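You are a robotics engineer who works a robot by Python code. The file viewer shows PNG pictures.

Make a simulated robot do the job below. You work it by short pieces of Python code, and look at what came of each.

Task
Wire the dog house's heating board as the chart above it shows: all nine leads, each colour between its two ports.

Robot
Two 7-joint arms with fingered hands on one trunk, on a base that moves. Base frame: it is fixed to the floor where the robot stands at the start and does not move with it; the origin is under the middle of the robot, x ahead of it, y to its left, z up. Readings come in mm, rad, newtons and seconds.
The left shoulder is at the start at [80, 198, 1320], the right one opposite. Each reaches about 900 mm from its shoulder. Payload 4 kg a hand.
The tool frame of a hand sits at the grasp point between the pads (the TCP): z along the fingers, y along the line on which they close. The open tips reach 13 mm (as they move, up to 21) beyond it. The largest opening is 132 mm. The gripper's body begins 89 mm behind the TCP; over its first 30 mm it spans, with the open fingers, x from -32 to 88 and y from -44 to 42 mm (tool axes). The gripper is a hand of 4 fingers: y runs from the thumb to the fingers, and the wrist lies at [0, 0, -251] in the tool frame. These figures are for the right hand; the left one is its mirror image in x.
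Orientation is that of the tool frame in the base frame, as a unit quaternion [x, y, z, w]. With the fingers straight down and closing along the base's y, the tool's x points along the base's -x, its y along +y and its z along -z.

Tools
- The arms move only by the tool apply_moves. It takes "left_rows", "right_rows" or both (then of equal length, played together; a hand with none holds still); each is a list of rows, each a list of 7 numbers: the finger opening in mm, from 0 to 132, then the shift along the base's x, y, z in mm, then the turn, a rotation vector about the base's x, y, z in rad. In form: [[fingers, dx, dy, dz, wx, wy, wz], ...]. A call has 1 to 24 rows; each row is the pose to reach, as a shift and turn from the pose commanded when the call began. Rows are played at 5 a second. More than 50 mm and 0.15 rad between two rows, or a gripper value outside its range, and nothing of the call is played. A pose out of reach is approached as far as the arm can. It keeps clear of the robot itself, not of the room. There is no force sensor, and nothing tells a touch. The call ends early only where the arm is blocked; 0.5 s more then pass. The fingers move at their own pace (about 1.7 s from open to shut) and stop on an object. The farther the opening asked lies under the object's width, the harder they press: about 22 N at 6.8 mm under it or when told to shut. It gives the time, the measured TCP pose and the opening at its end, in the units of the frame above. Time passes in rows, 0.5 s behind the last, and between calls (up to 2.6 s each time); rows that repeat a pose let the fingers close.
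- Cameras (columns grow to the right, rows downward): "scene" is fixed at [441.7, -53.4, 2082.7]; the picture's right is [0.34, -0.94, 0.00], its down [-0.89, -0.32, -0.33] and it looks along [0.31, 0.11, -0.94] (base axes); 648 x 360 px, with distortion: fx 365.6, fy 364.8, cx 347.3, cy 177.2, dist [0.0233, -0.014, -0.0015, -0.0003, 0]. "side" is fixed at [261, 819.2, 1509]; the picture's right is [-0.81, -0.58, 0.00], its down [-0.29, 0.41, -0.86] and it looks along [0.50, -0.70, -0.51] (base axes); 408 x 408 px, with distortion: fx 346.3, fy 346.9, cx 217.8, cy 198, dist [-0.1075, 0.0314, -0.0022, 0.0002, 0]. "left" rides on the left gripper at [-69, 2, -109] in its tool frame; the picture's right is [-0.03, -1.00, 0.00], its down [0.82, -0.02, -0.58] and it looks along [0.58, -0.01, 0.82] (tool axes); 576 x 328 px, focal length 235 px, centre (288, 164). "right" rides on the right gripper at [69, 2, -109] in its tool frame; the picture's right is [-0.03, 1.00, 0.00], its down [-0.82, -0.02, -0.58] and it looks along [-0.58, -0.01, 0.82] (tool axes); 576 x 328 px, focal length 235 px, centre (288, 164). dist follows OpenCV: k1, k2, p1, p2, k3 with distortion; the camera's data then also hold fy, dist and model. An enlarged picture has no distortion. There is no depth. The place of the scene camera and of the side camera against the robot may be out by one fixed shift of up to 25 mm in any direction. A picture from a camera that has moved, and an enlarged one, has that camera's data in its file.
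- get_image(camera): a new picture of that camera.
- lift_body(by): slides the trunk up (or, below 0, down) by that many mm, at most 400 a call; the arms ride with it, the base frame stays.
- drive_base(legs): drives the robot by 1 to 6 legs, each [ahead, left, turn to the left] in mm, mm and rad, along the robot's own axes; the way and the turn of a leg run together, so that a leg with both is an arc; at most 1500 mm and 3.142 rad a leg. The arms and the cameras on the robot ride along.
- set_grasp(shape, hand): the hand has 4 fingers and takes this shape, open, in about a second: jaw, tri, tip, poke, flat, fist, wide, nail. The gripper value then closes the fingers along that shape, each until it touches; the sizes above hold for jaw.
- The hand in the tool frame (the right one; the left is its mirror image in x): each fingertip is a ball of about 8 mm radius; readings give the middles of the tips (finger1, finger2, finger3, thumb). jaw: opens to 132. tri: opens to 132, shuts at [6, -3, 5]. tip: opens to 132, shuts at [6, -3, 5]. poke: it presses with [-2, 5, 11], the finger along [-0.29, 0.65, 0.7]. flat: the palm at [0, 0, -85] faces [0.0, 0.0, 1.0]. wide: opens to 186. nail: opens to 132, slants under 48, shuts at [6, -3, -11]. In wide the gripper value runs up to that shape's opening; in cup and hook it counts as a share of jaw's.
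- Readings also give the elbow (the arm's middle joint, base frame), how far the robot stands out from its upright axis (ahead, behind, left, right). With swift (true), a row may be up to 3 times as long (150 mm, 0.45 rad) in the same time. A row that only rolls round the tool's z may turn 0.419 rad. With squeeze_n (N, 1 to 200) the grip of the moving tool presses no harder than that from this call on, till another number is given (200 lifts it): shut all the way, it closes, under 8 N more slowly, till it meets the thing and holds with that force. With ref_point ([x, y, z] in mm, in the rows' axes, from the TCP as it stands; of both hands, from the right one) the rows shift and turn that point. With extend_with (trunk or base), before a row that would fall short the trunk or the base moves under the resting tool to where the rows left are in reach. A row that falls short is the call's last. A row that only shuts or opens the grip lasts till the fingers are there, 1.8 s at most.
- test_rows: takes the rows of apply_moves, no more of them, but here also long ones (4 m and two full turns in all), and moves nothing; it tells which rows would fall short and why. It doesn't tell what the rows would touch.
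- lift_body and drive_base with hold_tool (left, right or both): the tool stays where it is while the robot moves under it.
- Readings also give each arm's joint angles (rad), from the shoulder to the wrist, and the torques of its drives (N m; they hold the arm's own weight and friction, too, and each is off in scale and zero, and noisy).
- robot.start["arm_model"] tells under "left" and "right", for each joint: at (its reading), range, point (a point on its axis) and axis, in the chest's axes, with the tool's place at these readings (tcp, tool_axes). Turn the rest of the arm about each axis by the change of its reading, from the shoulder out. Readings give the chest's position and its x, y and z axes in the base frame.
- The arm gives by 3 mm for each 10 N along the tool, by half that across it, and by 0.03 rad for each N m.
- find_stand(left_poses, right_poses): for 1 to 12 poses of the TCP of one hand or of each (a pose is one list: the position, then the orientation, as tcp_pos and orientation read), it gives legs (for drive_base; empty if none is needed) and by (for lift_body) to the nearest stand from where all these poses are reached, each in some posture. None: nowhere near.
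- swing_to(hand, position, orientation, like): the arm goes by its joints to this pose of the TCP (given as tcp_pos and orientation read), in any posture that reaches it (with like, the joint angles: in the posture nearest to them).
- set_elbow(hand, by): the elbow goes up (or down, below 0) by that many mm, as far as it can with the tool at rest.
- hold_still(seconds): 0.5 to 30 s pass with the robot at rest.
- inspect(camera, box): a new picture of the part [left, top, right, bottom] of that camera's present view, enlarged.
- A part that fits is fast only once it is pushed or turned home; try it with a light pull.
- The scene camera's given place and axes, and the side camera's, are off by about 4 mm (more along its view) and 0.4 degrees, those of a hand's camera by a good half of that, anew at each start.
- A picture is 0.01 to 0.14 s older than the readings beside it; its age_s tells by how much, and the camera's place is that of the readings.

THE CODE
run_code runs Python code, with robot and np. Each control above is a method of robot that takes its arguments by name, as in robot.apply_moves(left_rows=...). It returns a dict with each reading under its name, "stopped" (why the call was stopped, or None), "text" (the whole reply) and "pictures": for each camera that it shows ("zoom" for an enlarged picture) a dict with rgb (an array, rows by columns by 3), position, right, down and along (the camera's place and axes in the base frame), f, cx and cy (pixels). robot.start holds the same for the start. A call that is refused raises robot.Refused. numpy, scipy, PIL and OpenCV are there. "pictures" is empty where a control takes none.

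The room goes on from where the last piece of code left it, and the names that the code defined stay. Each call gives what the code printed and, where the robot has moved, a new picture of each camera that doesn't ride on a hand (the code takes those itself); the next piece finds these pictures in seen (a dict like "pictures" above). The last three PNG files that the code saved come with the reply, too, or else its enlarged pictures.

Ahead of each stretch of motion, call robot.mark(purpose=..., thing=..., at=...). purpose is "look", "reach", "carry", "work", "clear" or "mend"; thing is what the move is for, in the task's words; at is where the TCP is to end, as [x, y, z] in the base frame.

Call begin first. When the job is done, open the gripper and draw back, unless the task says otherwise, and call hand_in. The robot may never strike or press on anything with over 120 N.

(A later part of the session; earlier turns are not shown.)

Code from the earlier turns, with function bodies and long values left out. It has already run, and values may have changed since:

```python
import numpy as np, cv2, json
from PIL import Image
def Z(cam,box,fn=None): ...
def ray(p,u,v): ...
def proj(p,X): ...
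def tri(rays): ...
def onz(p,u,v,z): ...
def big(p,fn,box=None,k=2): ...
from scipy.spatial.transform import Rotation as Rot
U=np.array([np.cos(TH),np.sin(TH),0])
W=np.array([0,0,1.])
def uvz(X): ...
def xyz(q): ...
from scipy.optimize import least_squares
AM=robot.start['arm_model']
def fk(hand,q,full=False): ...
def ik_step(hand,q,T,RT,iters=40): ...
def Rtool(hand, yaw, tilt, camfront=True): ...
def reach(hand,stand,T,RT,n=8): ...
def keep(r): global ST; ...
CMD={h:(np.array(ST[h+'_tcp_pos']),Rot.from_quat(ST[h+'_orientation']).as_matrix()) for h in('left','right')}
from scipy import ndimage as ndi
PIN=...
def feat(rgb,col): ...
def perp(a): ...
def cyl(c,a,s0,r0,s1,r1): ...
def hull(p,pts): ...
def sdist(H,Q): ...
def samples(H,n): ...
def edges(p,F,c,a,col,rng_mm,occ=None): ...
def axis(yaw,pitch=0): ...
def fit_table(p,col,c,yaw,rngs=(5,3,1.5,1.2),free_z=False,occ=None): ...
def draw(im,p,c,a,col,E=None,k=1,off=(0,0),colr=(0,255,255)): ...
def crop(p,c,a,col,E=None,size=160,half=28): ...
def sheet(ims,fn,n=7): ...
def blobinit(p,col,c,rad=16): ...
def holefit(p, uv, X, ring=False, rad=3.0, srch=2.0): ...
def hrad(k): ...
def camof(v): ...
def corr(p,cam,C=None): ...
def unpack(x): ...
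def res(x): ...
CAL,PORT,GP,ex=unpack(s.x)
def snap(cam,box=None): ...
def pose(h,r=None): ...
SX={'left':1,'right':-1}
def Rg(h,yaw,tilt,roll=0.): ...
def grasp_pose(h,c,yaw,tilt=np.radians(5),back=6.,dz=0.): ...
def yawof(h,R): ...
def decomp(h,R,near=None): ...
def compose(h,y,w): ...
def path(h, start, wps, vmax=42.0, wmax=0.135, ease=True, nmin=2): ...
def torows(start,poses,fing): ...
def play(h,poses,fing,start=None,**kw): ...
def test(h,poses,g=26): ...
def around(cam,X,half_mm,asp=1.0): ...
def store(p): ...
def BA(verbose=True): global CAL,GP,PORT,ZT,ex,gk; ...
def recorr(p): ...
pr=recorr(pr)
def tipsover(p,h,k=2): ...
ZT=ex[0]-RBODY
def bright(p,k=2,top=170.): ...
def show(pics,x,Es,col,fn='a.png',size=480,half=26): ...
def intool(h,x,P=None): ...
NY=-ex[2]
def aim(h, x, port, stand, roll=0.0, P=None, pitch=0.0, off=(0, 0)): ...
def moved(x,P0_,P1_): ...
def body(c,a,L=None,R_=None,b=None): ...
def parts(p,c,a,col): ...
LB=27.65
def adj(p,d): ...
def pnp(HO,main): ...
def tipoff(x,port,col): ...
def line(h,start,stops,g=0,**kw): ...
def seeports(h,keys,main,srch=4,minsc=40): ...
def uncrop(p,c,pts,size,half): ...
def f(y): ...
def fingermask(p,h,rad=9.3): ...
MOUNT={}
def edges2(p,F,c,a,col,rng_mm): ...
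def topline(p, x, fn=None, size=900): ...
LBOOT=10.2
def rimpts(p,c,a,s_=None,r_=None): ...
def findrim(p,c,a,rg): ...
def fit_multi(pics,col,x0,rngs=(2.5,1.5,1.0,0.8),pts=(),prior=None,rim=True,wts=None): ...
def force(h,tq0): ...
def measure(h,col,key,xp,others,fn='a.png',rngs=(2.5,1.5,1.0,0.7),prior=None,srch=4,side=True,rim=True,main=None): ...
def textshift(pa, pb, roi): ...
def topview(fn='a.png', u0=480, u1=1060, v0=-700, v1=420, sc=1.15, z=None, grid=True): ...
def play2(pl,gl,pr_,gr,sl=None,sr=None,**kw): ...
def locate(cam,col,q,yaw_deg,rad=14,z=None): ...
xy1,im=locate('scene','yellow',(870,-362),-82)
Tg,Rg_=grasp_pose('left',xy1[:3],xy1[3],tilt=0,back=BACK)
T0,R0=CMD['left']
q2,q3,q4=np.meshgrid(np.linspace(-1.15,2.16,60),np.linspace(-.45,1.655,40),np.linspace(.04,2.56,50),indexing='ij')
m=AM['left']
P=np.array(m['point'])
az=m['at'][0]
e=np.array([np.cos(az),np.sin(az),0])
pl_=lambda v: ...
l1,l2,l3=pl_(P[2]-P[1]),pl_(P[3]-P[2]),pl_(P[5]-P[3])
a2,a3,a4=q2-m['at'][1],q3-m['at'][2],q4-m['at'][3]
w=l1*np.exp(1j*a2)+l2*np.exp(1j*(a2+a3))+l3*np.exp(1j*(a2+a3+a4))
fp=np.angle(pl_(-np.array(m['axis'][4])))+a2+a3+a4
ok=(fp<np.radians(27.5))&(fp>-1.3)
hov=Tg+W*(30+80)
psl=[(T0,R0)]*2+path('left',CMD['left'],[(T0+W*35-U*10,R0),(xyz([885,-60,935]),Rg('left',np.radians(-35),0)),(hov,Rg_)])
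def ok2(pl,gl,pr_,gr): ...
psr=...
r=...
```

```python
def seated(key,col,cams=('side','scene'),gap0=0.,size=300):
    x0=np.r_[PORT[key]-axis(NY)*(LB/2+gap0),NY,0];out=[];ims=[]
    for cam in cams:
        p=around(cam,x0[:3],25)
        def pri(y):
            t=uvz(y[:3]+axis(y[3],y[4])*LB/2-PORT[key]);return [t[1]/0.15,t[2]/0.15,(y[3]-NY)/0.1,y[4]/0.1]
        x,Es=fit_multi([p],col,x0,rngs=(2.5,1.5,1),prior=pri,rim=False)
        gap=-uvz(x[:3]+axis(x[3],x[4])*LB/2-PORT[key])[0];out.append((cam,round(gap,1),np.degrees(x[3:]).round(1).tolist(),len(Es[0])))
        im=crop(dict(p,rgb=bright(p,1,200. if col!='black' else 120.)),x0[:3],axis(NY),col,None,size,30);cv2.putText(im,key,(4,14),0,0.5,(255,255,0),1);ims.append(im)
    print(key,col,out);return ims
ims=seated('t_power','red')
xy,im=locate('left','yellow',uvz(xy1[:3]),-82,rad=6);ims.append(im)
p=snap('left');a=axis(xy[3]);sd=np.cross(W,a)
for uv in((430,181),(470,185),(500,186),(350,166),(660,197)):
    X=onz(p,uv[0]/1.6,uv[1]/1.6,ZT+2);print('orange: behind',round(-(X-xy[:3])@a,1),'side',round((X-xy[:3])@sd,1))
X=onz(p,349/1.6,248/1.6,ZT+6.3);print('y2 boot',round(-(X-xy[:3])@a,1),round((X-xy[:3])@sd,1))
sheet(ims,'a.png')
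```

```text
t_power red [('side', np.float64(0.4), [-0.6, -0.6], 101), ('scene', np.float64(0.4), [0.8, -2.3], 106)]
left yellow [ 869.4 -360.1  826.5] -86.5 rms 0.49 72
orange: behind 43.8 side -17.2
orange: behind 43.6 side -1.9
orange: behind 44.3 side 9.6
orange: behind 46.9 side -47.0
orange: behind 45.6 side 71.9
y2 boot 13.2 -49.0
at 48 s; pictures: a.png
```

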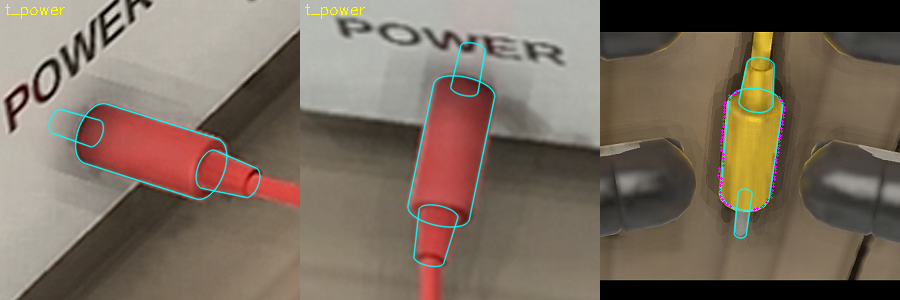

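```python
def edges2(p,F,c,a,col,rng_mm):
    Hb,Hboot,Hpin=parts(p,c,a,col);Hc=hull(p,cyl(c,a,-LB/2-LBOOT-15,3.2,-LB/2-LBOOT,2.1))
    k=p['f']/((c-p['position'])@p['along']);n_=int(2*(rng_mm+0.6)/0.04)+1;ts=np.linspace(-(rng_mm+.6)*k,(rng_mm+.6)*k,n_);dt=ts[1]-ts[0];out=[];h_,w_=F.shape
    if '_sm' not in p:p['_sm']=cv2.GaussianBlur(p['rgb'].astype(np.float32),(0,0),0.5)
    I=p['_sm'];inner=np.abs(ts)<=rng_mm*k
    for idx,H,n,others in((0,Hb,110,(Hboot,Hpin)),(1,Hboot,40,(Hb,Hc))):
        P,N=samples(H,n);ok=np.ones(n,bool)
        for O in others: ok&=sdist(O,P)>0.6*k
        for pp,nn in zip(P[ok],N[ok]):
            Q=pp+ts[:,None]*nn
            if Q[:,0].min()<1 or Q[:,1].min()<1 or Q[:,0].max()>w_-2 or Q[:,1].max()>h_-2: continue
            co=[Q[:,1],Q[:,0]]
            g=-ndi.gaussian_filter1d(ndi.map_coordinates(F,co,order=1),max(0.3*k,1.0)/dt,order=1,mode='nearest')
            gr=np.sqrt(sum(ndi.gaussian_filter1d(ndi.map_coordinates(I[...,i],co,order=1),0.7/dt,order=1,mode='nearest')**2 for i in range(3)))
            sc=np.clip(g,0,None)**0.5*gr*inner if col!='black' else gr*inner*(g>-0.2*np.abs(g).max())
            j=np.argmax(sc)
            if sc[j]<=0 or not(inner[j-1] and inner[j+1]):continue
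            w2=int(0.8/dt)+1;lo,hi=max(0,j-w2),min(n_,j+w2+1);j=lo+np.argmax(gr[lo:hi])
            q=Q[j]
            if 'mask' in p and p['mask'][int(round(q[1])),int(round(q[0]))]:continue
            out.append((*q,idx,gr[j] if col=='black' else g[j]))
    out=np.array(out).reshape(-1,4)
    if len(out): out=out[out[:,3]>0.25*np.percentile(out[:,3],80)]
    return out[:,:3],k
def fit_table(p,col,c,yaw,rngs=(4,2.5,1.5,1),free_z=False,occ=None):
    z0=c[2];x,Es=fit_multi([p],col,np.r_[c,yaw,0],rngs=rngs,prior=lambda y:[(y[2]-z0)*10,y[4]*60],rim=False)
    k=p['f']/((x[:3]-p['position'])@p['along']);d=sdist(parts(p,x[:3],axis(x[3],x[4]),col)[0],Es[0])/k
    return x,np.median(np.abs(d)),Es[0]
ims=[];py=around('left',xy[:3],25)
for pic,col,c0_,y0 in ((pr,'red',GP['red1'],np.radians(65)),(qc0 if 'qc0' in globals() else py,'yellow',xy[:3],xy[3])):
    xx,e,E=fit_table(pic,col,c0_,y0,rngs=(2,1.2,1))
    E,k=edges2(pic,feat(pic['rgb'],col),xx[:3],axis(xx[3]),col,1.0);E0=E[E[:,2]==0,:2]
    f=lambda y:sdist(hull(pic,body(np.r_[y[:2],826.5],axis(y[2]),y[3],y[4],y[5])),E0)/k
    s=least_squares(f,np.r_[xx[:2],xx[3],27.5,6.25,.8],loss='soft_l1',f_scale=.15);print(col,s.x[3:],np.std(s.fun),uvz(xx[:3]),np.degrees(xx[3:]))
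    ims.append(crop(dict(pic,rgb=bright(pic,1,200.)),xx[:3],axis(xx[3]),col,E[:,:2],640,26))
sheet(ims,'a.png')
```

```text
red [28.92986614  6.50234828  1.33670123] 0.06885054450829353 [834.8031961   66.64152355 826.63259353] [65.56373554  0.12407089]
yellow [27.86921617  6.46603455  0.33344317] 0.03161163867294439 [ 869.22151616 -360.61249963  826.54025778] [-86.57764342   0.22828486]
at 48 s; pictures: a.png
```

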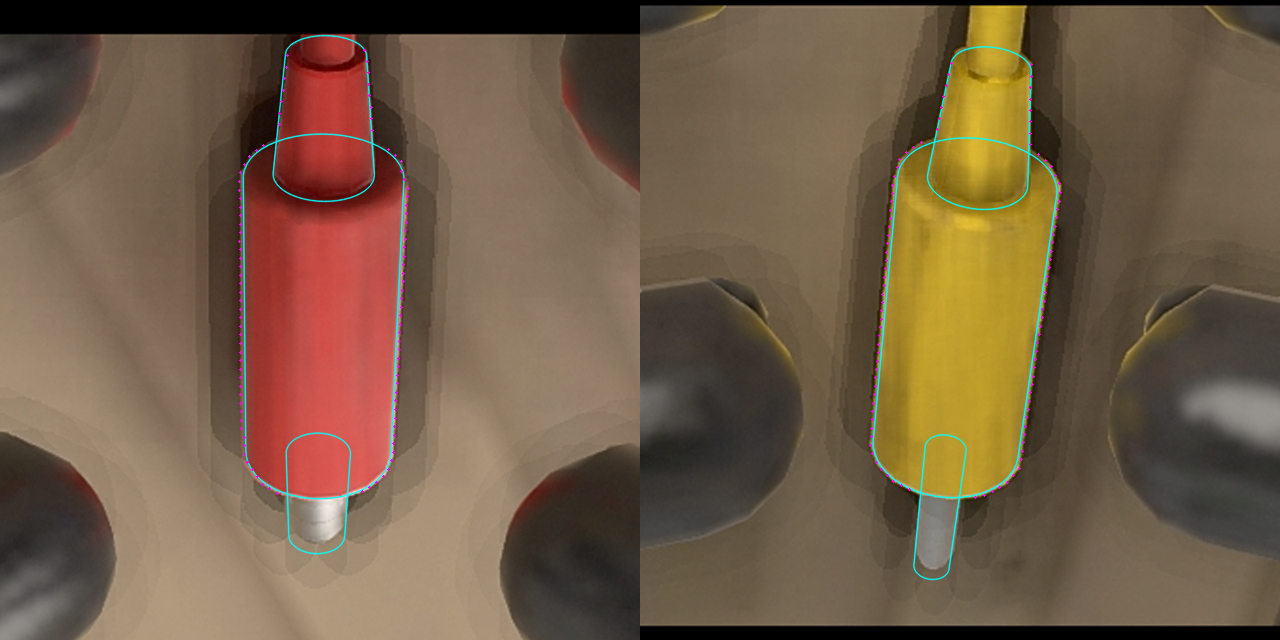

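```python
RBODY=6.48;LB=28.0;BEV=0.5;SRIM=10.2;LBOOT=10.0;ZT=820.1;ZP=826.55;ZG=817.9;BACK=LB/2+6.0
def ascmd(p,h):
    # the hand camera's picture with its place taken from the commanded pose (the readings are noisier)
    M=np.stack([p['raw']['right'],p['raw']['down'],p['raw']['along']],1);R=M@MOUNT[h].T
    T=np.array(p['raw']['position'])-R@np.array([-69*SX[h],2,-109.]);return adj(p,np.r_[CMD[h][0]-T,0,0,0])
def seeplug(h,col,c0,yaw,mask=True,rngs=(3.5,2,1.2,.8),blob=0,z=None):
    c0=np.array(c0,float);c0[2]=z or ZP;p0=around(h,c0,27);p=ascmd(p0,h)
    if mask:p['mask']=fingermask(p0,h,8.8)
    if blob:c0=blobinit(p,col,c0,blob)
    x,e,E=fit_table(p,col,c0,yaw,rngs=rngs);print(h,col,uvz(x[:3]).round(1),np.degrees(x[3:]).round(1),'res',round(e,2),len(E),'tool',intool(h,x,CMD[h]))
    return x,crop(dict(p,rgb=bright(p,1,200. if col!='black' else 110.)),x[:3],axis(x[3],x[4]),col,E,420,30)
def gpose(h,x,back=None,dz=0.,side=0.,dyaw=0.):
    R=Rg(h,x[3]+dyaw,0);g=x[:3]-axis(x[3])*(back or BACK)+np.cross(W,axis(x[3]))*side;T=g-R@np.array([SX[h]*18,0,0]);T[2]=ZG+dz;return T,R
def grab(h,Pg,opening,thing):
    robot.mark(purpose='reach',thing=thing,at=Pg[0].tolist())
    ps=path(h,CMD[h],[(Pg[0]+W*min(12,0.5*(CMD[h][0][2]-Pg[0][2])),Pg[1]),Pg],vmax=13,wmax=0.08)
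    play(h,ps+[Pg]*4,[opening]*len(ps)+[0]*4,start=CMD[h],squeeze_n=5)
    print(ST[h+'_fingertips'])
h='left';xy,im=seeplug(h,'yellow',xy[:3],xy[3])
grab(h,gpose(h,xy,side=0.8),17,'yellow lead, first plug')
x,im2=seeplug(h,'yellow',xy[:3],xy[3]);sheet([im,im2],'a.png');big(snap(h),'b.png',k=1.6)
```

```text
left yellow [ 868.7 -359.8  826.6] [-86.5   0.1] res 0.04 104 tool (array([35.8, -0.5, 21.1]), array([ 4. , -0.1]))
t 50.4 left [ 866.3 -322.   818.3] err [-0.9 -0.2  0.4] [ 0.25  0.06 -0.07] grip 0.0 q [-0.65  0.96  0.04  0.68  0.7  -2.06 -1.74] chest [ 305. -156. 1234.]
[[-17.8, 6.6, -9.0], [18.2, 9.6, -10.2], [17.4, -10.1, -9.1], [-18.7, -7.4, -9.6]]
left yellow [ 868.9 -360.2  826.6] [-87.3   0. ] res 0.03 62 tool (array([38.4,  0.6, -8.7]), array([ 0.8, -0. ]))
at 50 s; pictures: scene, side, a.png, b.png
```

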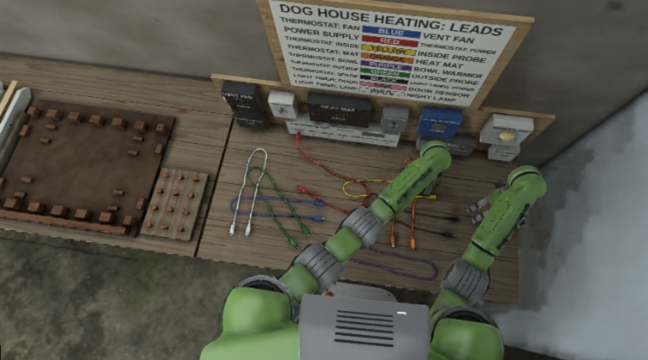

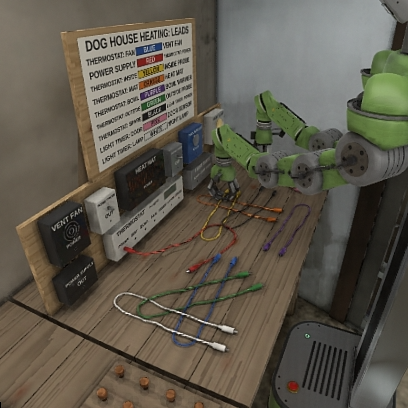

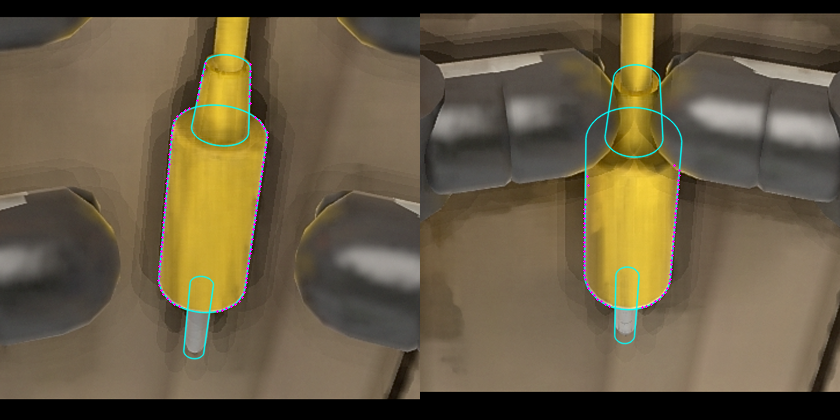

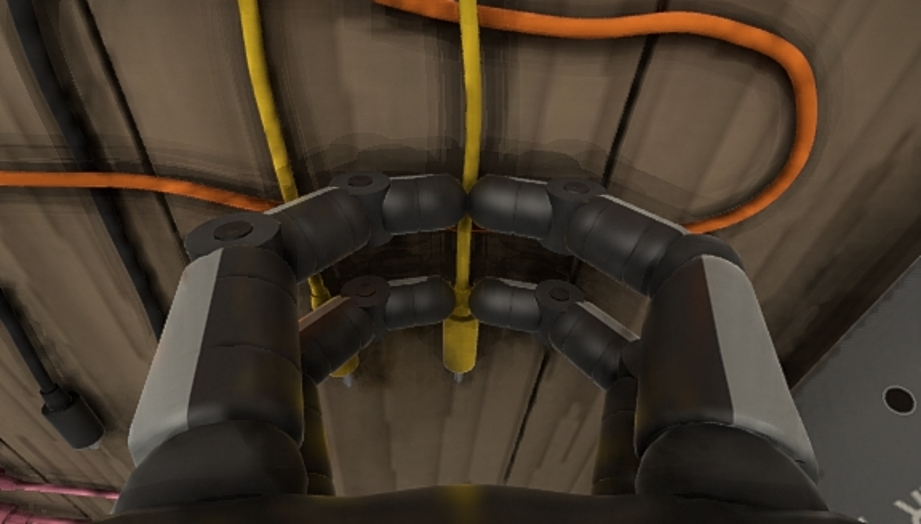

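```python
def lift(h,col,x,thing,key,zs=(4,11,19,28),sq=10):
    robot.mark(purpose='carry',thing=thing,at=(PORT[key]-U*50-W*9).tolist())
    P_=CMD[h];play(h,[(P_[0]+W*z,P_[1]) for z in zs],0,start=P_,squeeze_n=sq);print(ST[h+'_fingertips'])
    return inhand(h,col,moved(x,P_,CMD[h]))
def inhand(h,col,xp,rngs=(3,2,1.2,.8)):
    p0=around(h,xp[:3],27);p=ascmd(p0,h);p['mask']=fingermask(p0,h,8.8)
    x,Es=fit_multi([p],col,xp,rngs=rngs);print('in hand',intool(h,x,CMD[h]),np.degrees(x[3:]).round(1),len(Es[0]))
    return x,crop(dict(p,rgb=bright(p,1,200. if col!='black' else 110.)),x[:3],axis(x[3],x[4]),col,Es[0],500,30)
x,im=lift(h,'yellow',x,'yellow lead to INSIDE PROBE','inprobe')
q2=around('side',x[:3],40);sheet([im,crop(dict(q2,rgb=bright(q2,1)),x[:3],axis(x[3],x[4]),'yellow',None,500,70)],'a.png')
```

```text
t 51.7 left [ 866.4 -323.1  845.5] err [-0.8 -1.2 -0.4] [ 0.09  0.07 -0.07] grip 0.0 q [-0.65  0.92  0.12  0.72  0.77 -2.19 -1.66] chest [ 307. -156. 1234.]
[[-18.1, 7.0, -10.4], [18.4, 9.5, -11.4], [17.7, -8.7, -10.2], [-18.8, -7.7, -9.6]]
in hand (array([37.6,  0.5, -8.8]), array([0.4, 2.6])) [-87.   -2.6] 60
at 52 s; pictures: scene, side, a.png
```

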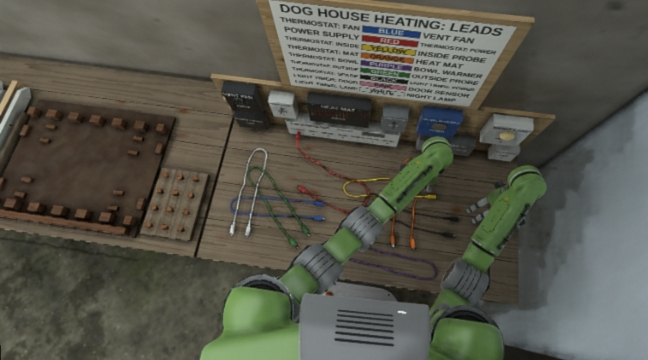

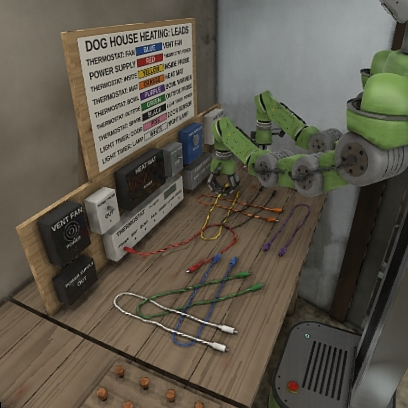

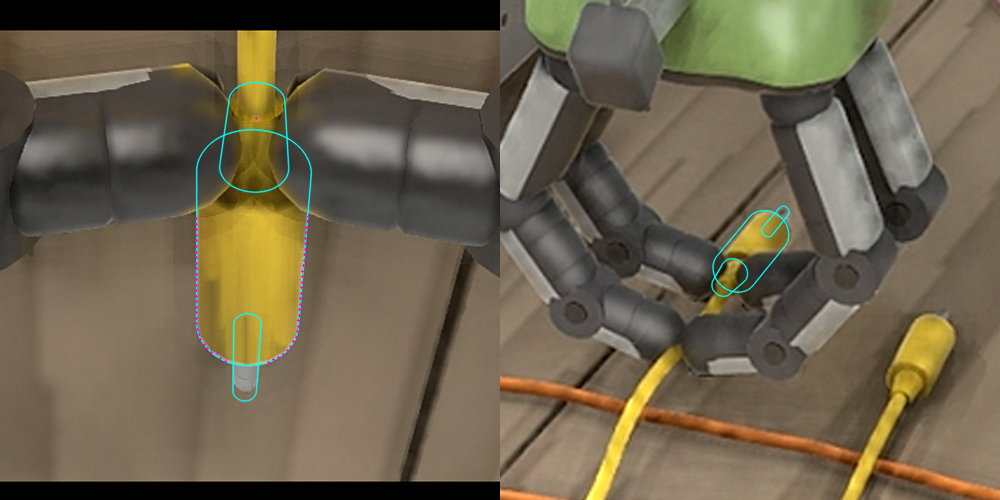

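```python
def ok1(h,ps,g=0):
    idx=np.unique(np.linspace(0,len(ps)-1,min(24,len(ps))).round().astype(int))
    r=robot.test_rows(**{h+'_rows':torows(CMD[h],[ps[i] for i in idx],g)});good='fall short' not in r['text']
    if not good:print(r['text'])
    return good
def carry(h,col,key,x,via,others,pitch=0.,roll=0.,stand=10,vmax=38,dy=None,rim=True):
    P_=CMD[h];Tn,Rn=aim(h,x,PORT[key],PIN[col][0]+stand,pitch=pitch,roll=roll)
    wps=[(xyz(v[:3]),Rg(h,np.radians(v[3]),0))+((np.radians(v[4]),) if len(v)>4 else ()) for v in via]+[(Tn-U*14+W*2,Rn),(Tn,Rn)]
    ps=path(h,P_,wps,vmax=vmax,wmax=0.125);ps=ps[:-1]+path(h,ps[-2],[ps[-1]],vmax=12,nmin=1) if len(ps)>2 else ps
    if not ok1(h,ps+[(Tn+U*(PIN[col][0]+stand+6),Rn)]):return None
    robot.mark(purpose='carry',thing=col+' lead to '+NAME[key],at=(Tn+U*(PIN[col][0]+stand)).tolist())
    if not play(h,ps,0,start=P_):return None
    print(ST[h+'_fingertips']);return measure(h,col,key,moved(x,P_,CMD[h]),others,rim=rim)[0]
NAME=dict(fan='VENT FAN',psu='POWER SUPPLY',inprobe='INSIDE PROBE',t_power='THERMOSTAT: POWER',t_mat='THERMOSTAT: MAT',t_bowl='THERMOSTAT: BOWL',t_fan='THERMOSTAT: FAN',t_inside='THERMOSTAT: INSIDE',t_outside='THERMOSTAT: OUTSIDE',t_spare='THERMOSTAT: SPARE',mat='HEAT MAT',outprobe='OUTSIDE PROBE',bowl='BOWL WARMER',l_power='LIGHT TIMER: POWER',l_lamp='LIGHT TIMER: LAMP',l_door='LIGHT TIMER: DOOR',lamp='NIGHT LAMP',door='DOOR SENSOR')
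xm=carry(h,'yellow','inprobe',x,[(868,-250,885,-65),(880,20,950,-20)],['inprobe','fan','mat','t_mat','t_bowl','psu','t_fan'])
big(snap(h),'b.png',k=1.6)
```

```text
t 56.3 left [913.8 168.8 974. ] err [ 0.3 -0.3 -0.7] [-0.1   0.27 -0.38] grip 0.0 q [ 0.24  0.44  1.02  0.57  1.11 -2.65 -0.7 ] chest [ 308. -154. 1257.]
[[-18.0, 4.9, -10.0], [18.4, 9.5, -11.4], [17.7, -8.7, -10.2], [-18.6, -7.5, -11.0]]
  inprobe 138 [ 1.  -1.9];  fan 0 [-2.4  2.7];  mat 112 [-1.1 -2.1];  t_mat 11 [-4.4  4.2];  t_bowl 15 [-3.6 -4.9];  psu 9 [-3.4  4.3];  t_fan 168 [-2.4 -4.5]; cam [ 1.  -1.3  0.3] [ 0.03 -0.27  0.08] 0.7
plug [952.8 167.3 981.2] [-0.6 -3.6] tool (array([39.6,  1.9, -4.7]), array([0.7, 6.1])) tip [-7.88 -1.5  -5.73]
both [952.3 167.3 981.6] [-0.6 -3.8] tool (array([39.1,  1.9, -5.2]), array([0.8, 6.4])) tip [-8.4  -1.52 -5.44] 11
at 56 s; pictures: scene, side, a.png, b.png
```

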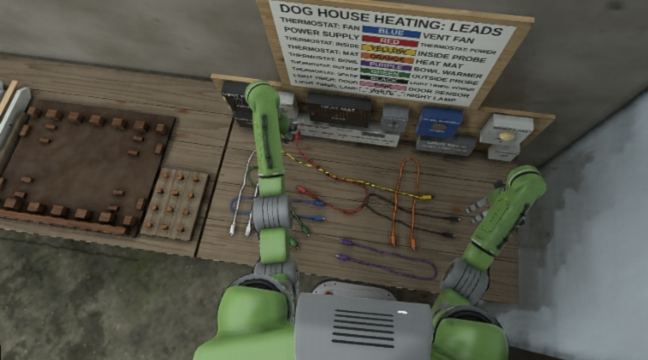

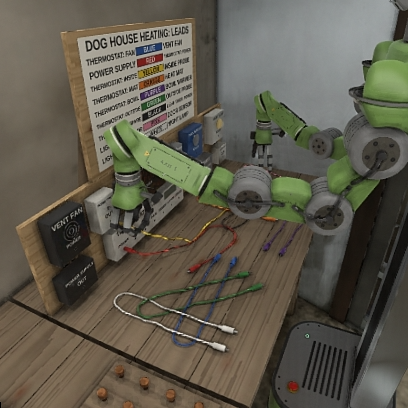

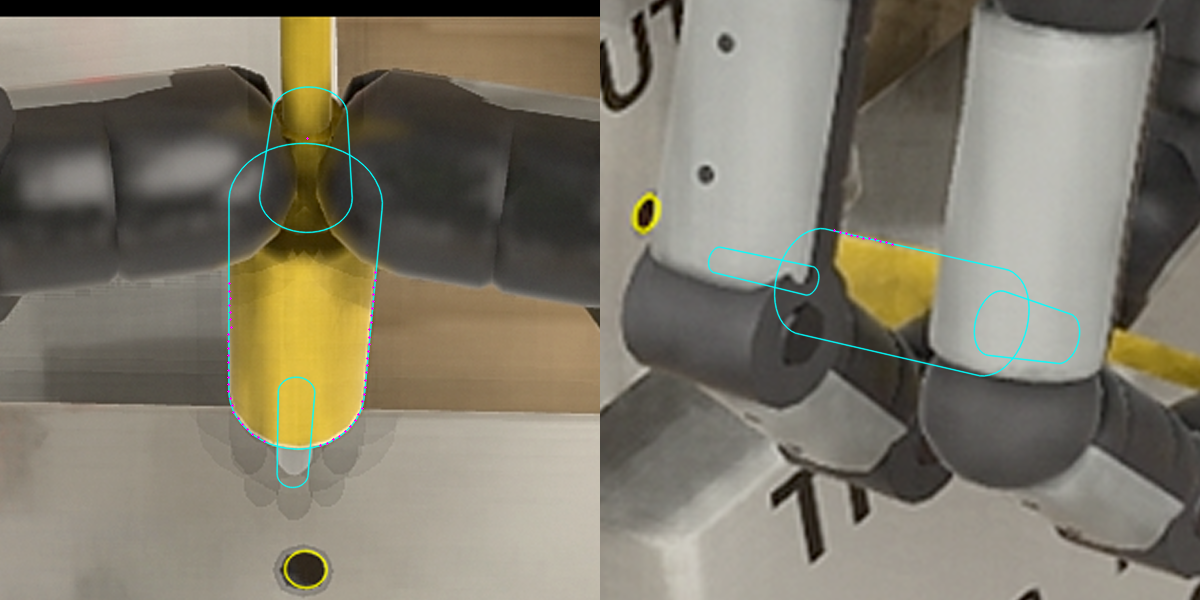

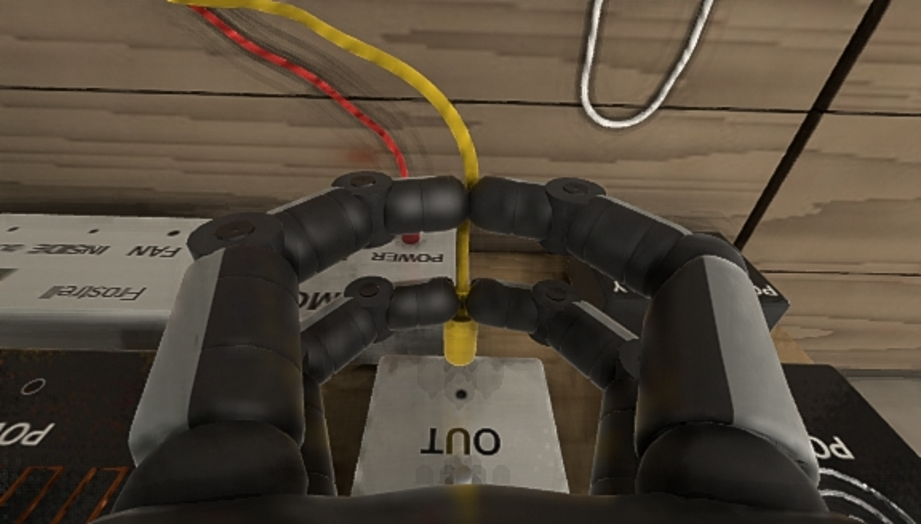

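```python
def enter(h,col,key,x,depth=6.,pitch=0.,roll=0.):
    global TQ0
    P_=CMD[h];lp=PIN[col][0];cur=-tipoff(x,PORT[key],col)[0]
    ss=[lp+max(cur-2,4),lp+3]+list(np.linspace(lp,lp-depth,int(np.ceil(depth/2.6))+1))
    st=[aim(h,x,PORT[key],s_,P=P_,pitch=pitch,roll=roll) for s_ in ss]
    if np.linalg.norm(st[0][0]-P_[0])>8 or Rot.from_matrix(st[0][1]@P_[1].T).magnitude()>0.08: st=path(h,P_,[st[0]],vmax=6,wmax=0.06,ease=False)[:-1]+st
    robot.mark(purpose='work',thing=col+' plug into '+NAME[key],at=aim(h,x,PORT[key],0,P=P_,pitch=pitch)[0].tolist())
    TQ0=np.array(ST[h+'_joint torques']);play(h,st,0,start=P_);print(ST[h+'_fingertips'],'force',force(h,TQ0))
    return moved(x,P_,CMD[h])
xp=enter(h,'yellow','inprobe',xm,6)
xm=measure(h,'yellow','inprobe',xp,['mat','t_fan','t_inside'])[0]
```

```text
t 58.0 left [927.4 170.1 975.3] err [-0.9 -0.  -0.3] [ 0.01  0.3  -0.37] grip 0.0 q [ 0.24  0.44  0.96  0.66  1.06 -2.56 -0.77] chest [ 308. -154. 1257.]
[[-18.0, 4.9, -10.0], [18.4, 9.5, -11.4], [17.7, -8.7, -10.2], [-18.6, -7.5, -11.0]] force [-0.2 -0.8  0.4]
  mat 109 [-0.3 -0.4];  t_fan 172 [-1.8 -2.1];  t_inside 167 [-2.8 -2.4]; cam [-0.  -0.6 -0.1] [ 0.11 -0.27  0.08] 0.6
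plug [965.  168.8 985.5] [-0.1  0.3] tool (array([37.6,  1.7, -5.7]), array([0.5, 6.1])) tip [4.43 0.21 0.53]
both [964.7 168.8 985.7] [-0.1  0.1] tool (array([37.3,  1.7, -6. ]), array([0.5, 6.3])) tip [4.13 0.2  0.67] 10
at 58 s; pictures: scene, side, a.png
```

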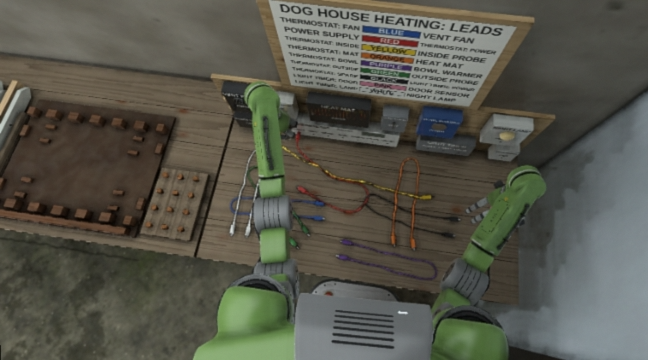

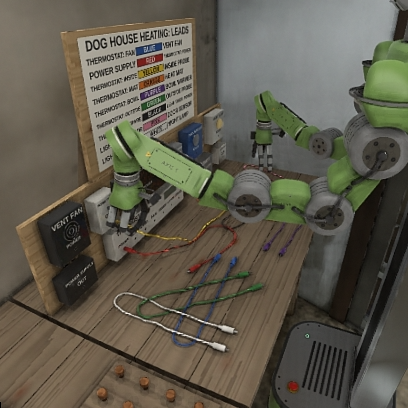

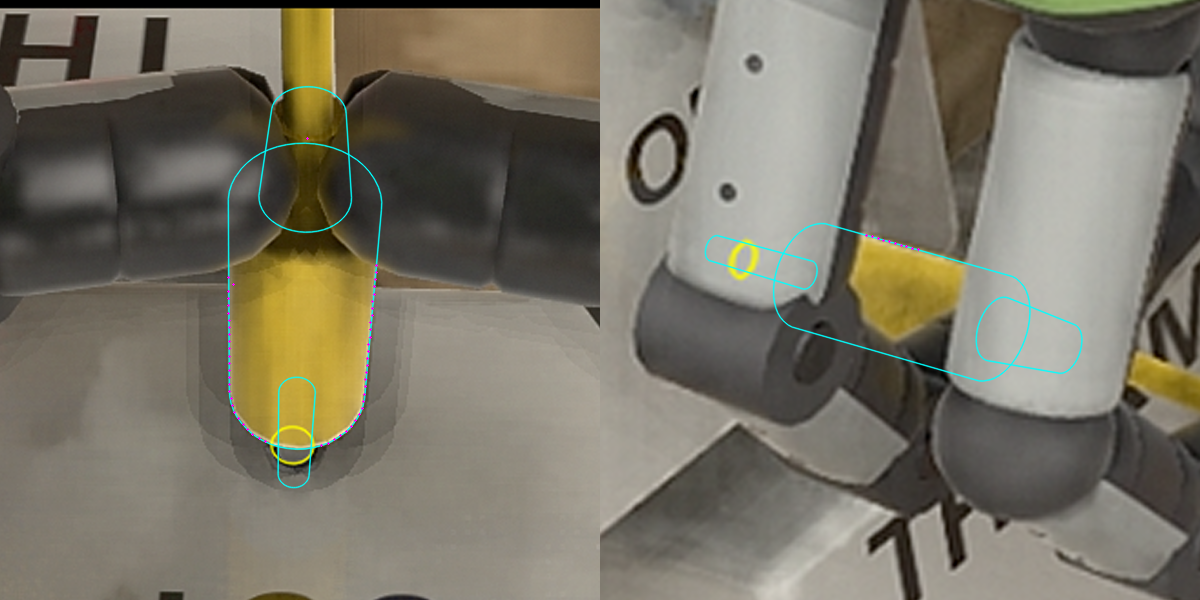

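```python
def push(h,d,step=2.6):
    T0,R0=CMD[h];n=max(1,int(np.ceil(abs(d)/step)))
    play(h,[(T0+axis(NY)*d*(i+1)/n,R0) for i in range(n)],0,start=CMD[h]);F=force(h,TQ0);print(ST[h+'_fingertips'],'force',F);return F
def homepose(key): return np.r_[PORT[key]-axis(NY)*(LB/2+0.5),NY,0]
push(h,9.8+4.5)
xm=measure(h,'yellow','inprobe',homepose('inprobe'),['mat','t_fan','t_inside'],srch=6)[0]
```

```text
t 59.5 left [938.3 169.8 973.2] err [-4.3 -0.3 -2.4] [ 0.14  0.4  -0.48] grip 0.0 q [ 0.24  0.52  0.89  0.64  1.02 -2.52 -0.8 ] chest [ 304. -153. 1258.]
[[-18.0, 4.9, -10.0], [18.8, 9.3, -12.7], [17.7, -8.7, -10.2], [-18.6, -7.5, -11.0]] force [12.1  1.3  0.3]
  t_fan 161 [-2.4 -4.1];  t_inside 150 [-3.9 -4.6]; cam [ 0.8 -0.4  0.4] [-0.07 -0.15  0.15] 0.5
plug [975.7 169.7 984.7] [-1.1  1.5] tool (array([33.9,  0.7, -5.4]), array([1.6, 4.9])) tip [15.14  0.66  0.33]
both [974.2 169.6 985.8] [-0.7  0.7] tool (array([32.6,  0.7, -6.6]), array([1.2, 5.7])) tip [13.66  0.77  1.02] 14
at 60 s; pictures: scene, side, a.png
```

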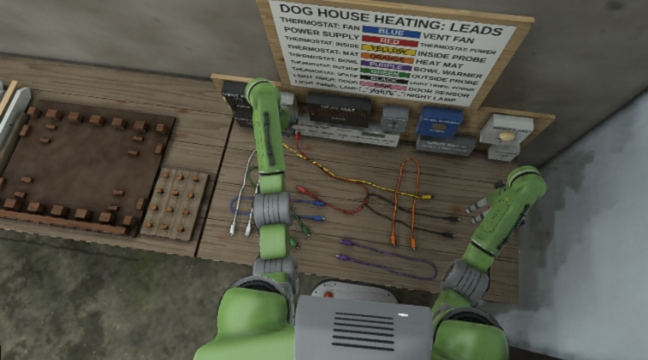

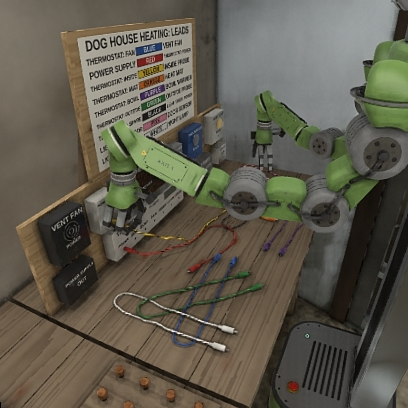

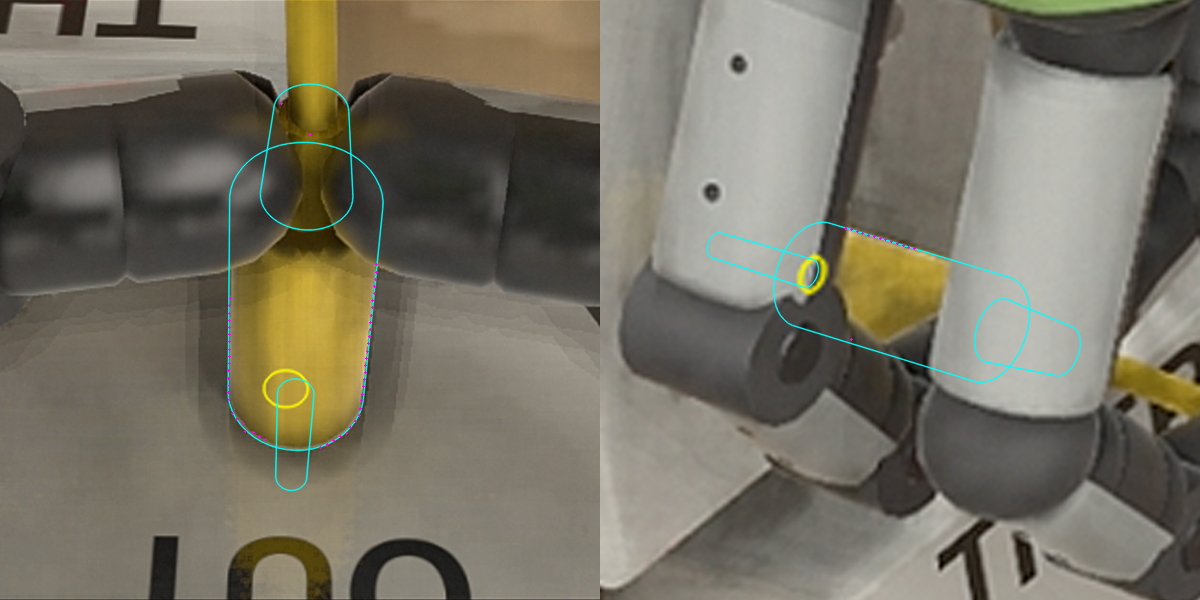

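```python
topview()
```

```text
at 60 s; pictures: a.png
```

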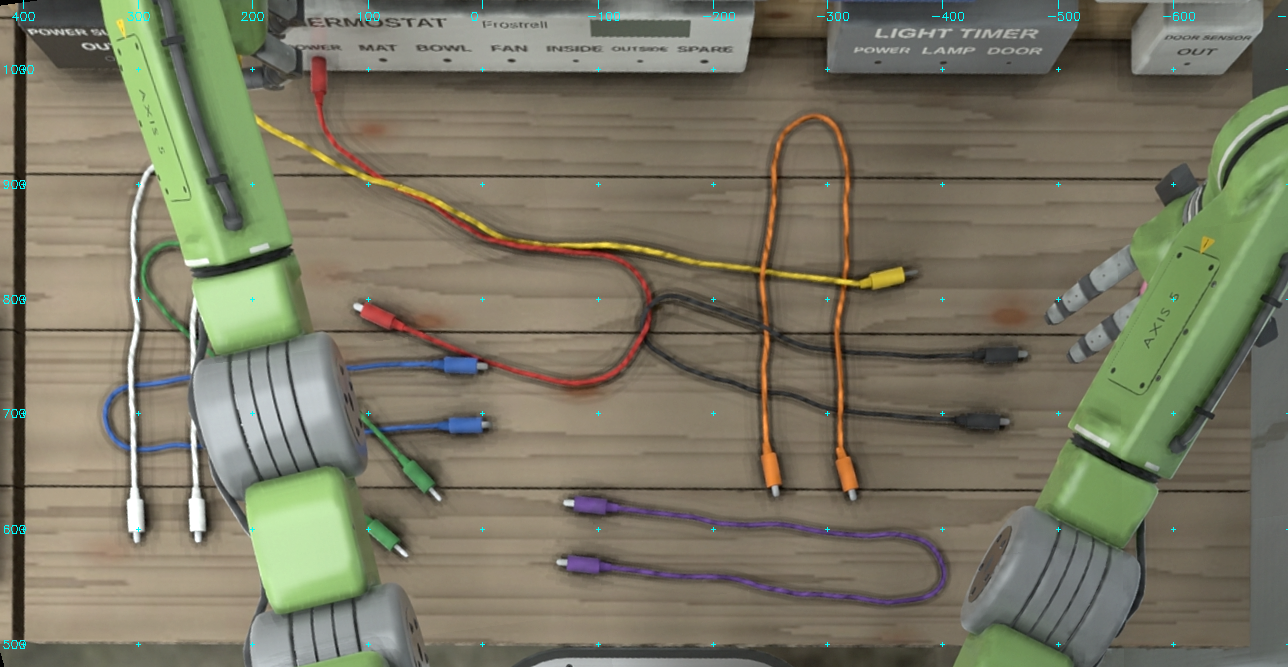

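```python
def leave(h,up=26,back=16,relax=None):
    # first the load comes off while the fingers open, then up and back
    T0,R0=CMD[h];e=relax if relax is not None else float(np.clip((T0-pose(h)[0])@U,0,7));T1=T0-axis(NY)*e
    return [(T1,R0),(T1,R0)],(T1+W*up-U*back,R0)
def goto_plug(h,x,via,opening=20,hover=30,fromport=True,thing='',dy=None,dyaw=0.,back=None,run=True):
    Pg=gpose(h,x,dyaw=dyaw,back=back);pre,wps=[],[]
    if fromport:pre,w0=leave(h);wps=[w0]
    wps+=[(xyz(v[:3]),Rg(h,np.radians(v[3]),0))+((np.radians(v[4]),) if len(v)>4 else ()) for v in via]+[(Pg[0]+W*hover,Pg[1],None if dy is None else np.radians(dy))]
    ps=pre+path(h,pre[-1] if pre else CMD[h],wps)
    if not ok1(h,ps+[Pg],opening):return False
    if not run:return ps
    if fromport:
        robot.mark(purpose='clear',thing='plug just seated',at=w0[0].tolist())
    robot.mark(purpose='reach',thing=thing,at=Pg[0].tolist())
    return play(h,ps,[18]*min(4,len(ps))+[opening]*max(0,len(ps)-4),start=CMD[h])
xy,im=locate('scene','yellow',(818,-352),-78)
goto_plug(h,xy,[(885,50,975,-20),(835,-190,900,-62)],opening=24,thing='yellow lead, second plug',dyaw=np.radians(-6))
xy,im=seeplug(h,'yellow',xy[:3],xy[3]);sheet([im]+seated('inprobe','yellow',size=420),'a.png');big(snap(h),'b.png',k=1.6)
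```

```text
scene yellow [ 817.3 -350.3  826.4] -77.3 rms 0.08 111
t 64.1 left [ 810.3 -313.8  845.7] err [-0.4 -0.9 -2.2] [ 0.25  0.07 -0.06] grip 23.3 q [-0.7   0.52  0.58  0.69  0.8  -2.25 -1.52] chest [ 306. -156. 1258.]
left yellow [ 817.3 -351.2  826.6] [-77.5   0.3] res 0.16 104 tool (array([38.8, -2. , 21.3]), array([-5.8, -0.3]))
inprobe yellow [('side', np.float64(-0.0), [-1.5, -1.3], 102), ('scene', np.float64(-0.4), [-0.1, -1.1], 105)]
at 64 s; pictures: scene, side, a.png, b.png
```

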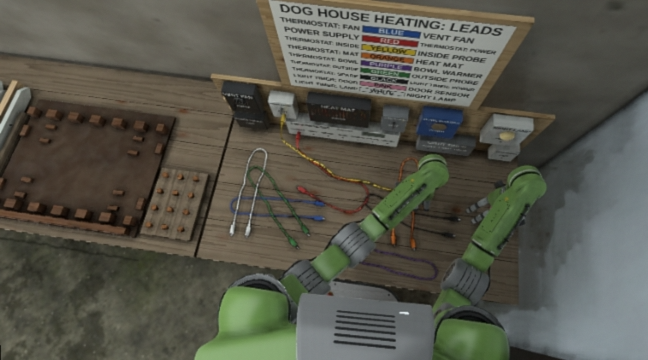

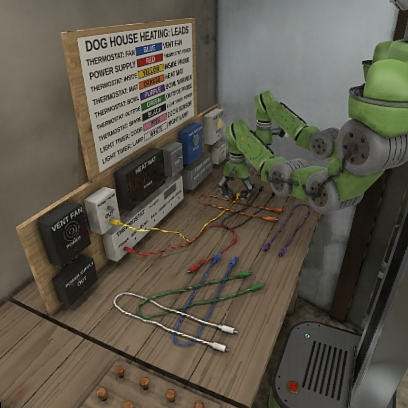

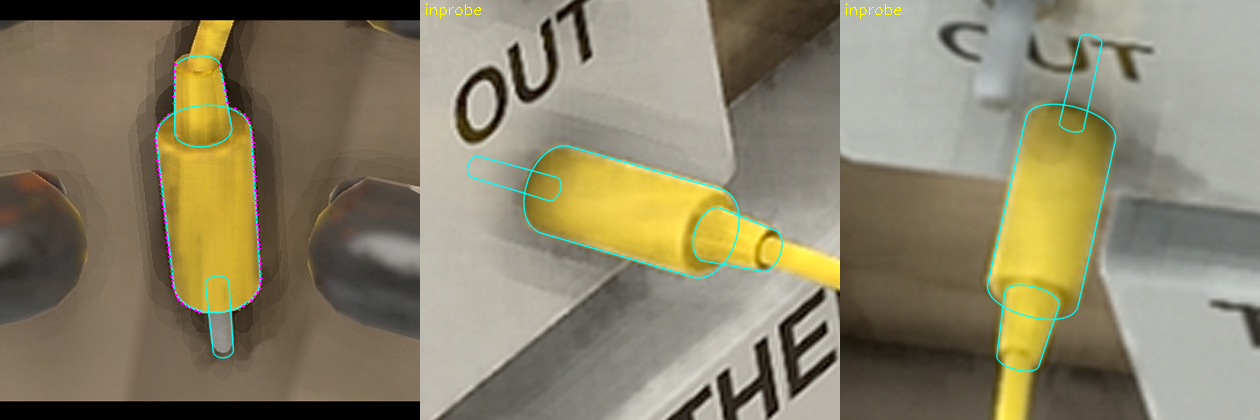

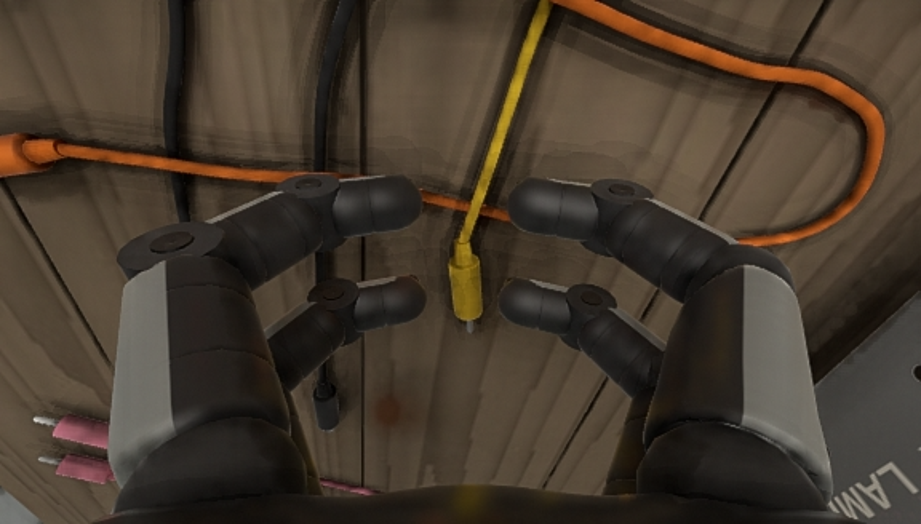

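```python
grab(h,gpose(h,xy,dyaw=np.radians(-9)),23,'yellow lead, second plug')
x,im2=seeplug(h,'yellow',xy[:3],xy[3]-0.05,rngs=(5,3,1.5,.8));big(snap(h),'b.png',k=1.6)
def held(h):
    t=np.array(ST[h+'_fingertips']);fr=t[t[:,0]*SX[h]>0];w=abs(fr[0,1]-fr[1,1]);return 15<w<25
if held(h):
    x,im=lift(h,'yellow',x,'yellow lead to THERMOSTAT: INSIDE','t_inside');sheet([cv2.resize(im2,(500,500)),im],'a.png')
```

```text
t 66.8 left [ 811.5 -312.9  818.2] err [-0.3  0.8  0.3] [ 0.66  0.12 -0.15] grip 1.8 q [-0.7   0.55  0.49  0.69  0.74 -2.15 -1.64] chest [ 306. -156. 1258.]
[[-18.1, 5.8, -9.7], [18.3, 10.6, -11.6], [17.9, -11.4, -10.5], [-18.7, -8.6, -9.9]]
left yellow [ 814.1 -352.5  826.6] [-87.   0.] res 0.01 68 tool (array([38.8,  0.2, -8.7]), array([ 0.5, -0. ]))
t 68.2 left [ 812.2 -314.6  843.7] err [ 0.3 -0.8 -2.2] [ 0.66  0.12 -0.15] grip 0.5 q [-0.7   0.53  0.57  0.68  0.8  -2.24 -1.58] chest [ 306. -156. 1258.]
[[-18.1, 5.8, -9.7], [18.2, 8.8, -10.2], [18.2, -10.1, -11.2], [-18.7, -8.6, -9.9]]
in hand (array([38.2,  0.2, -7.9]), array([0.4, 1.2])) [-86.9  -1.2] 63
at 68 s; pictures: scene, side, b.png, a.png
```

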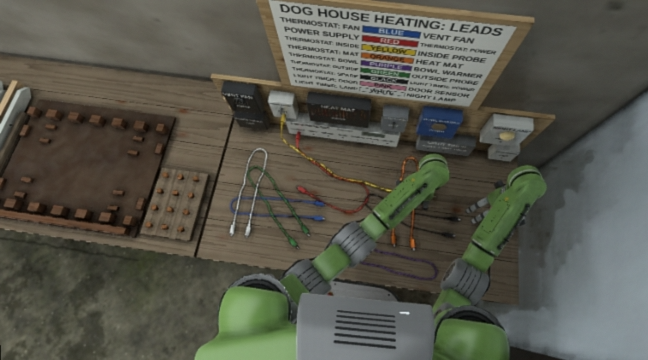

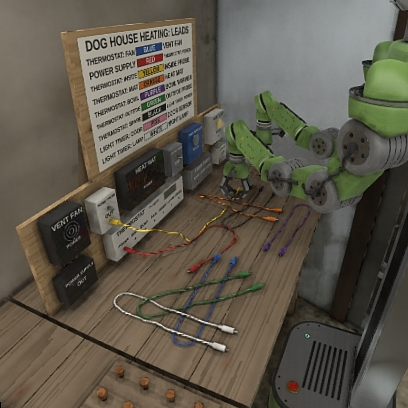

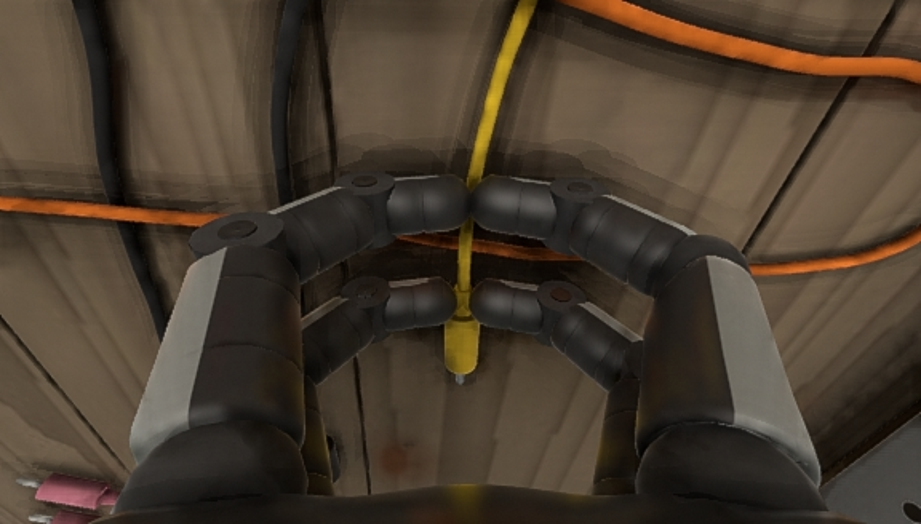

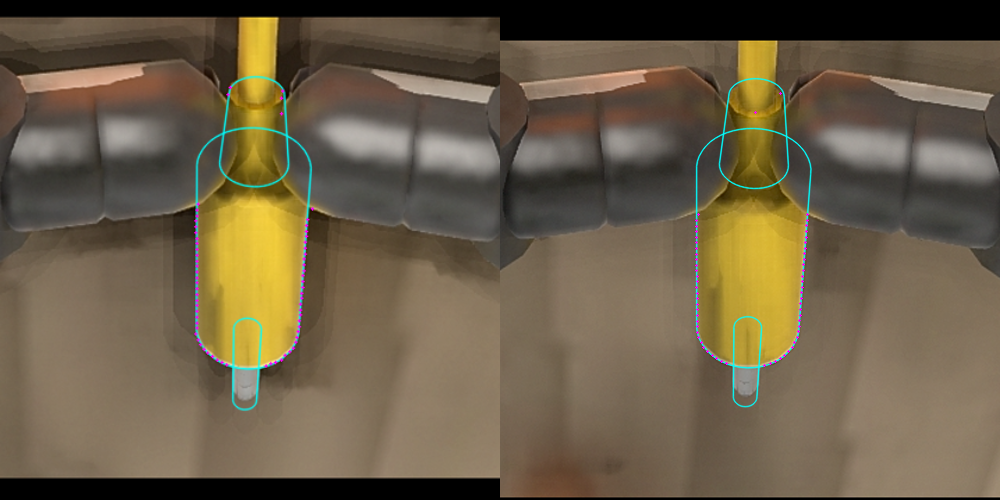

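```python
xm=carry(h,'yellow','t_inside',x,[(845,-225,868,-55)],['t_inside','t_mat','l_power','t_spare','t_bowl'])
big(snap(h),'b.png',k=1.6)
```

```text
t 71.9 left [912.6 -81.9 854.8] err [ 1.3  0.  -1.8] [ 0.14  0.24 -0.29] grip 0.5 q [-0.23  0.36  0.86  0.58  0.79 -2.23 -0.55] chest [ 307. -155. 1255.]
[[-18.1, 5.8, -9.7], [18.2, 8.8, -10.2], [18.2, -10.1, -11.2], [-18.7, -8.6, -9.9]]
  t_inside 148 [2.8 0.5];  t_mat 186 [0.7 0.8];  t_spare 28 [-3.3 -1.4];  t_bowl 5 [-3.2  3.5]; cam [-1.7 -2.6  0.8] [-0.11  0.04 -0.03] 0.4
plug [947.  -82.4 864.4] [-0.3 -0.9] tool (array([35.8,  0.6, -7. ]), array([0.4, 2.1])) tip [-12.4   -0.32  -1.37]
both [946.2 -82.5 865. ] [-0.3 -1.4] tool (array([35.1,  0.6, -7.7]), array([0.4, 2.5])) tip [-13.14  -0.34  -0.94] 13
at 72 s; pictures: scene, side, a.png, b.png
```

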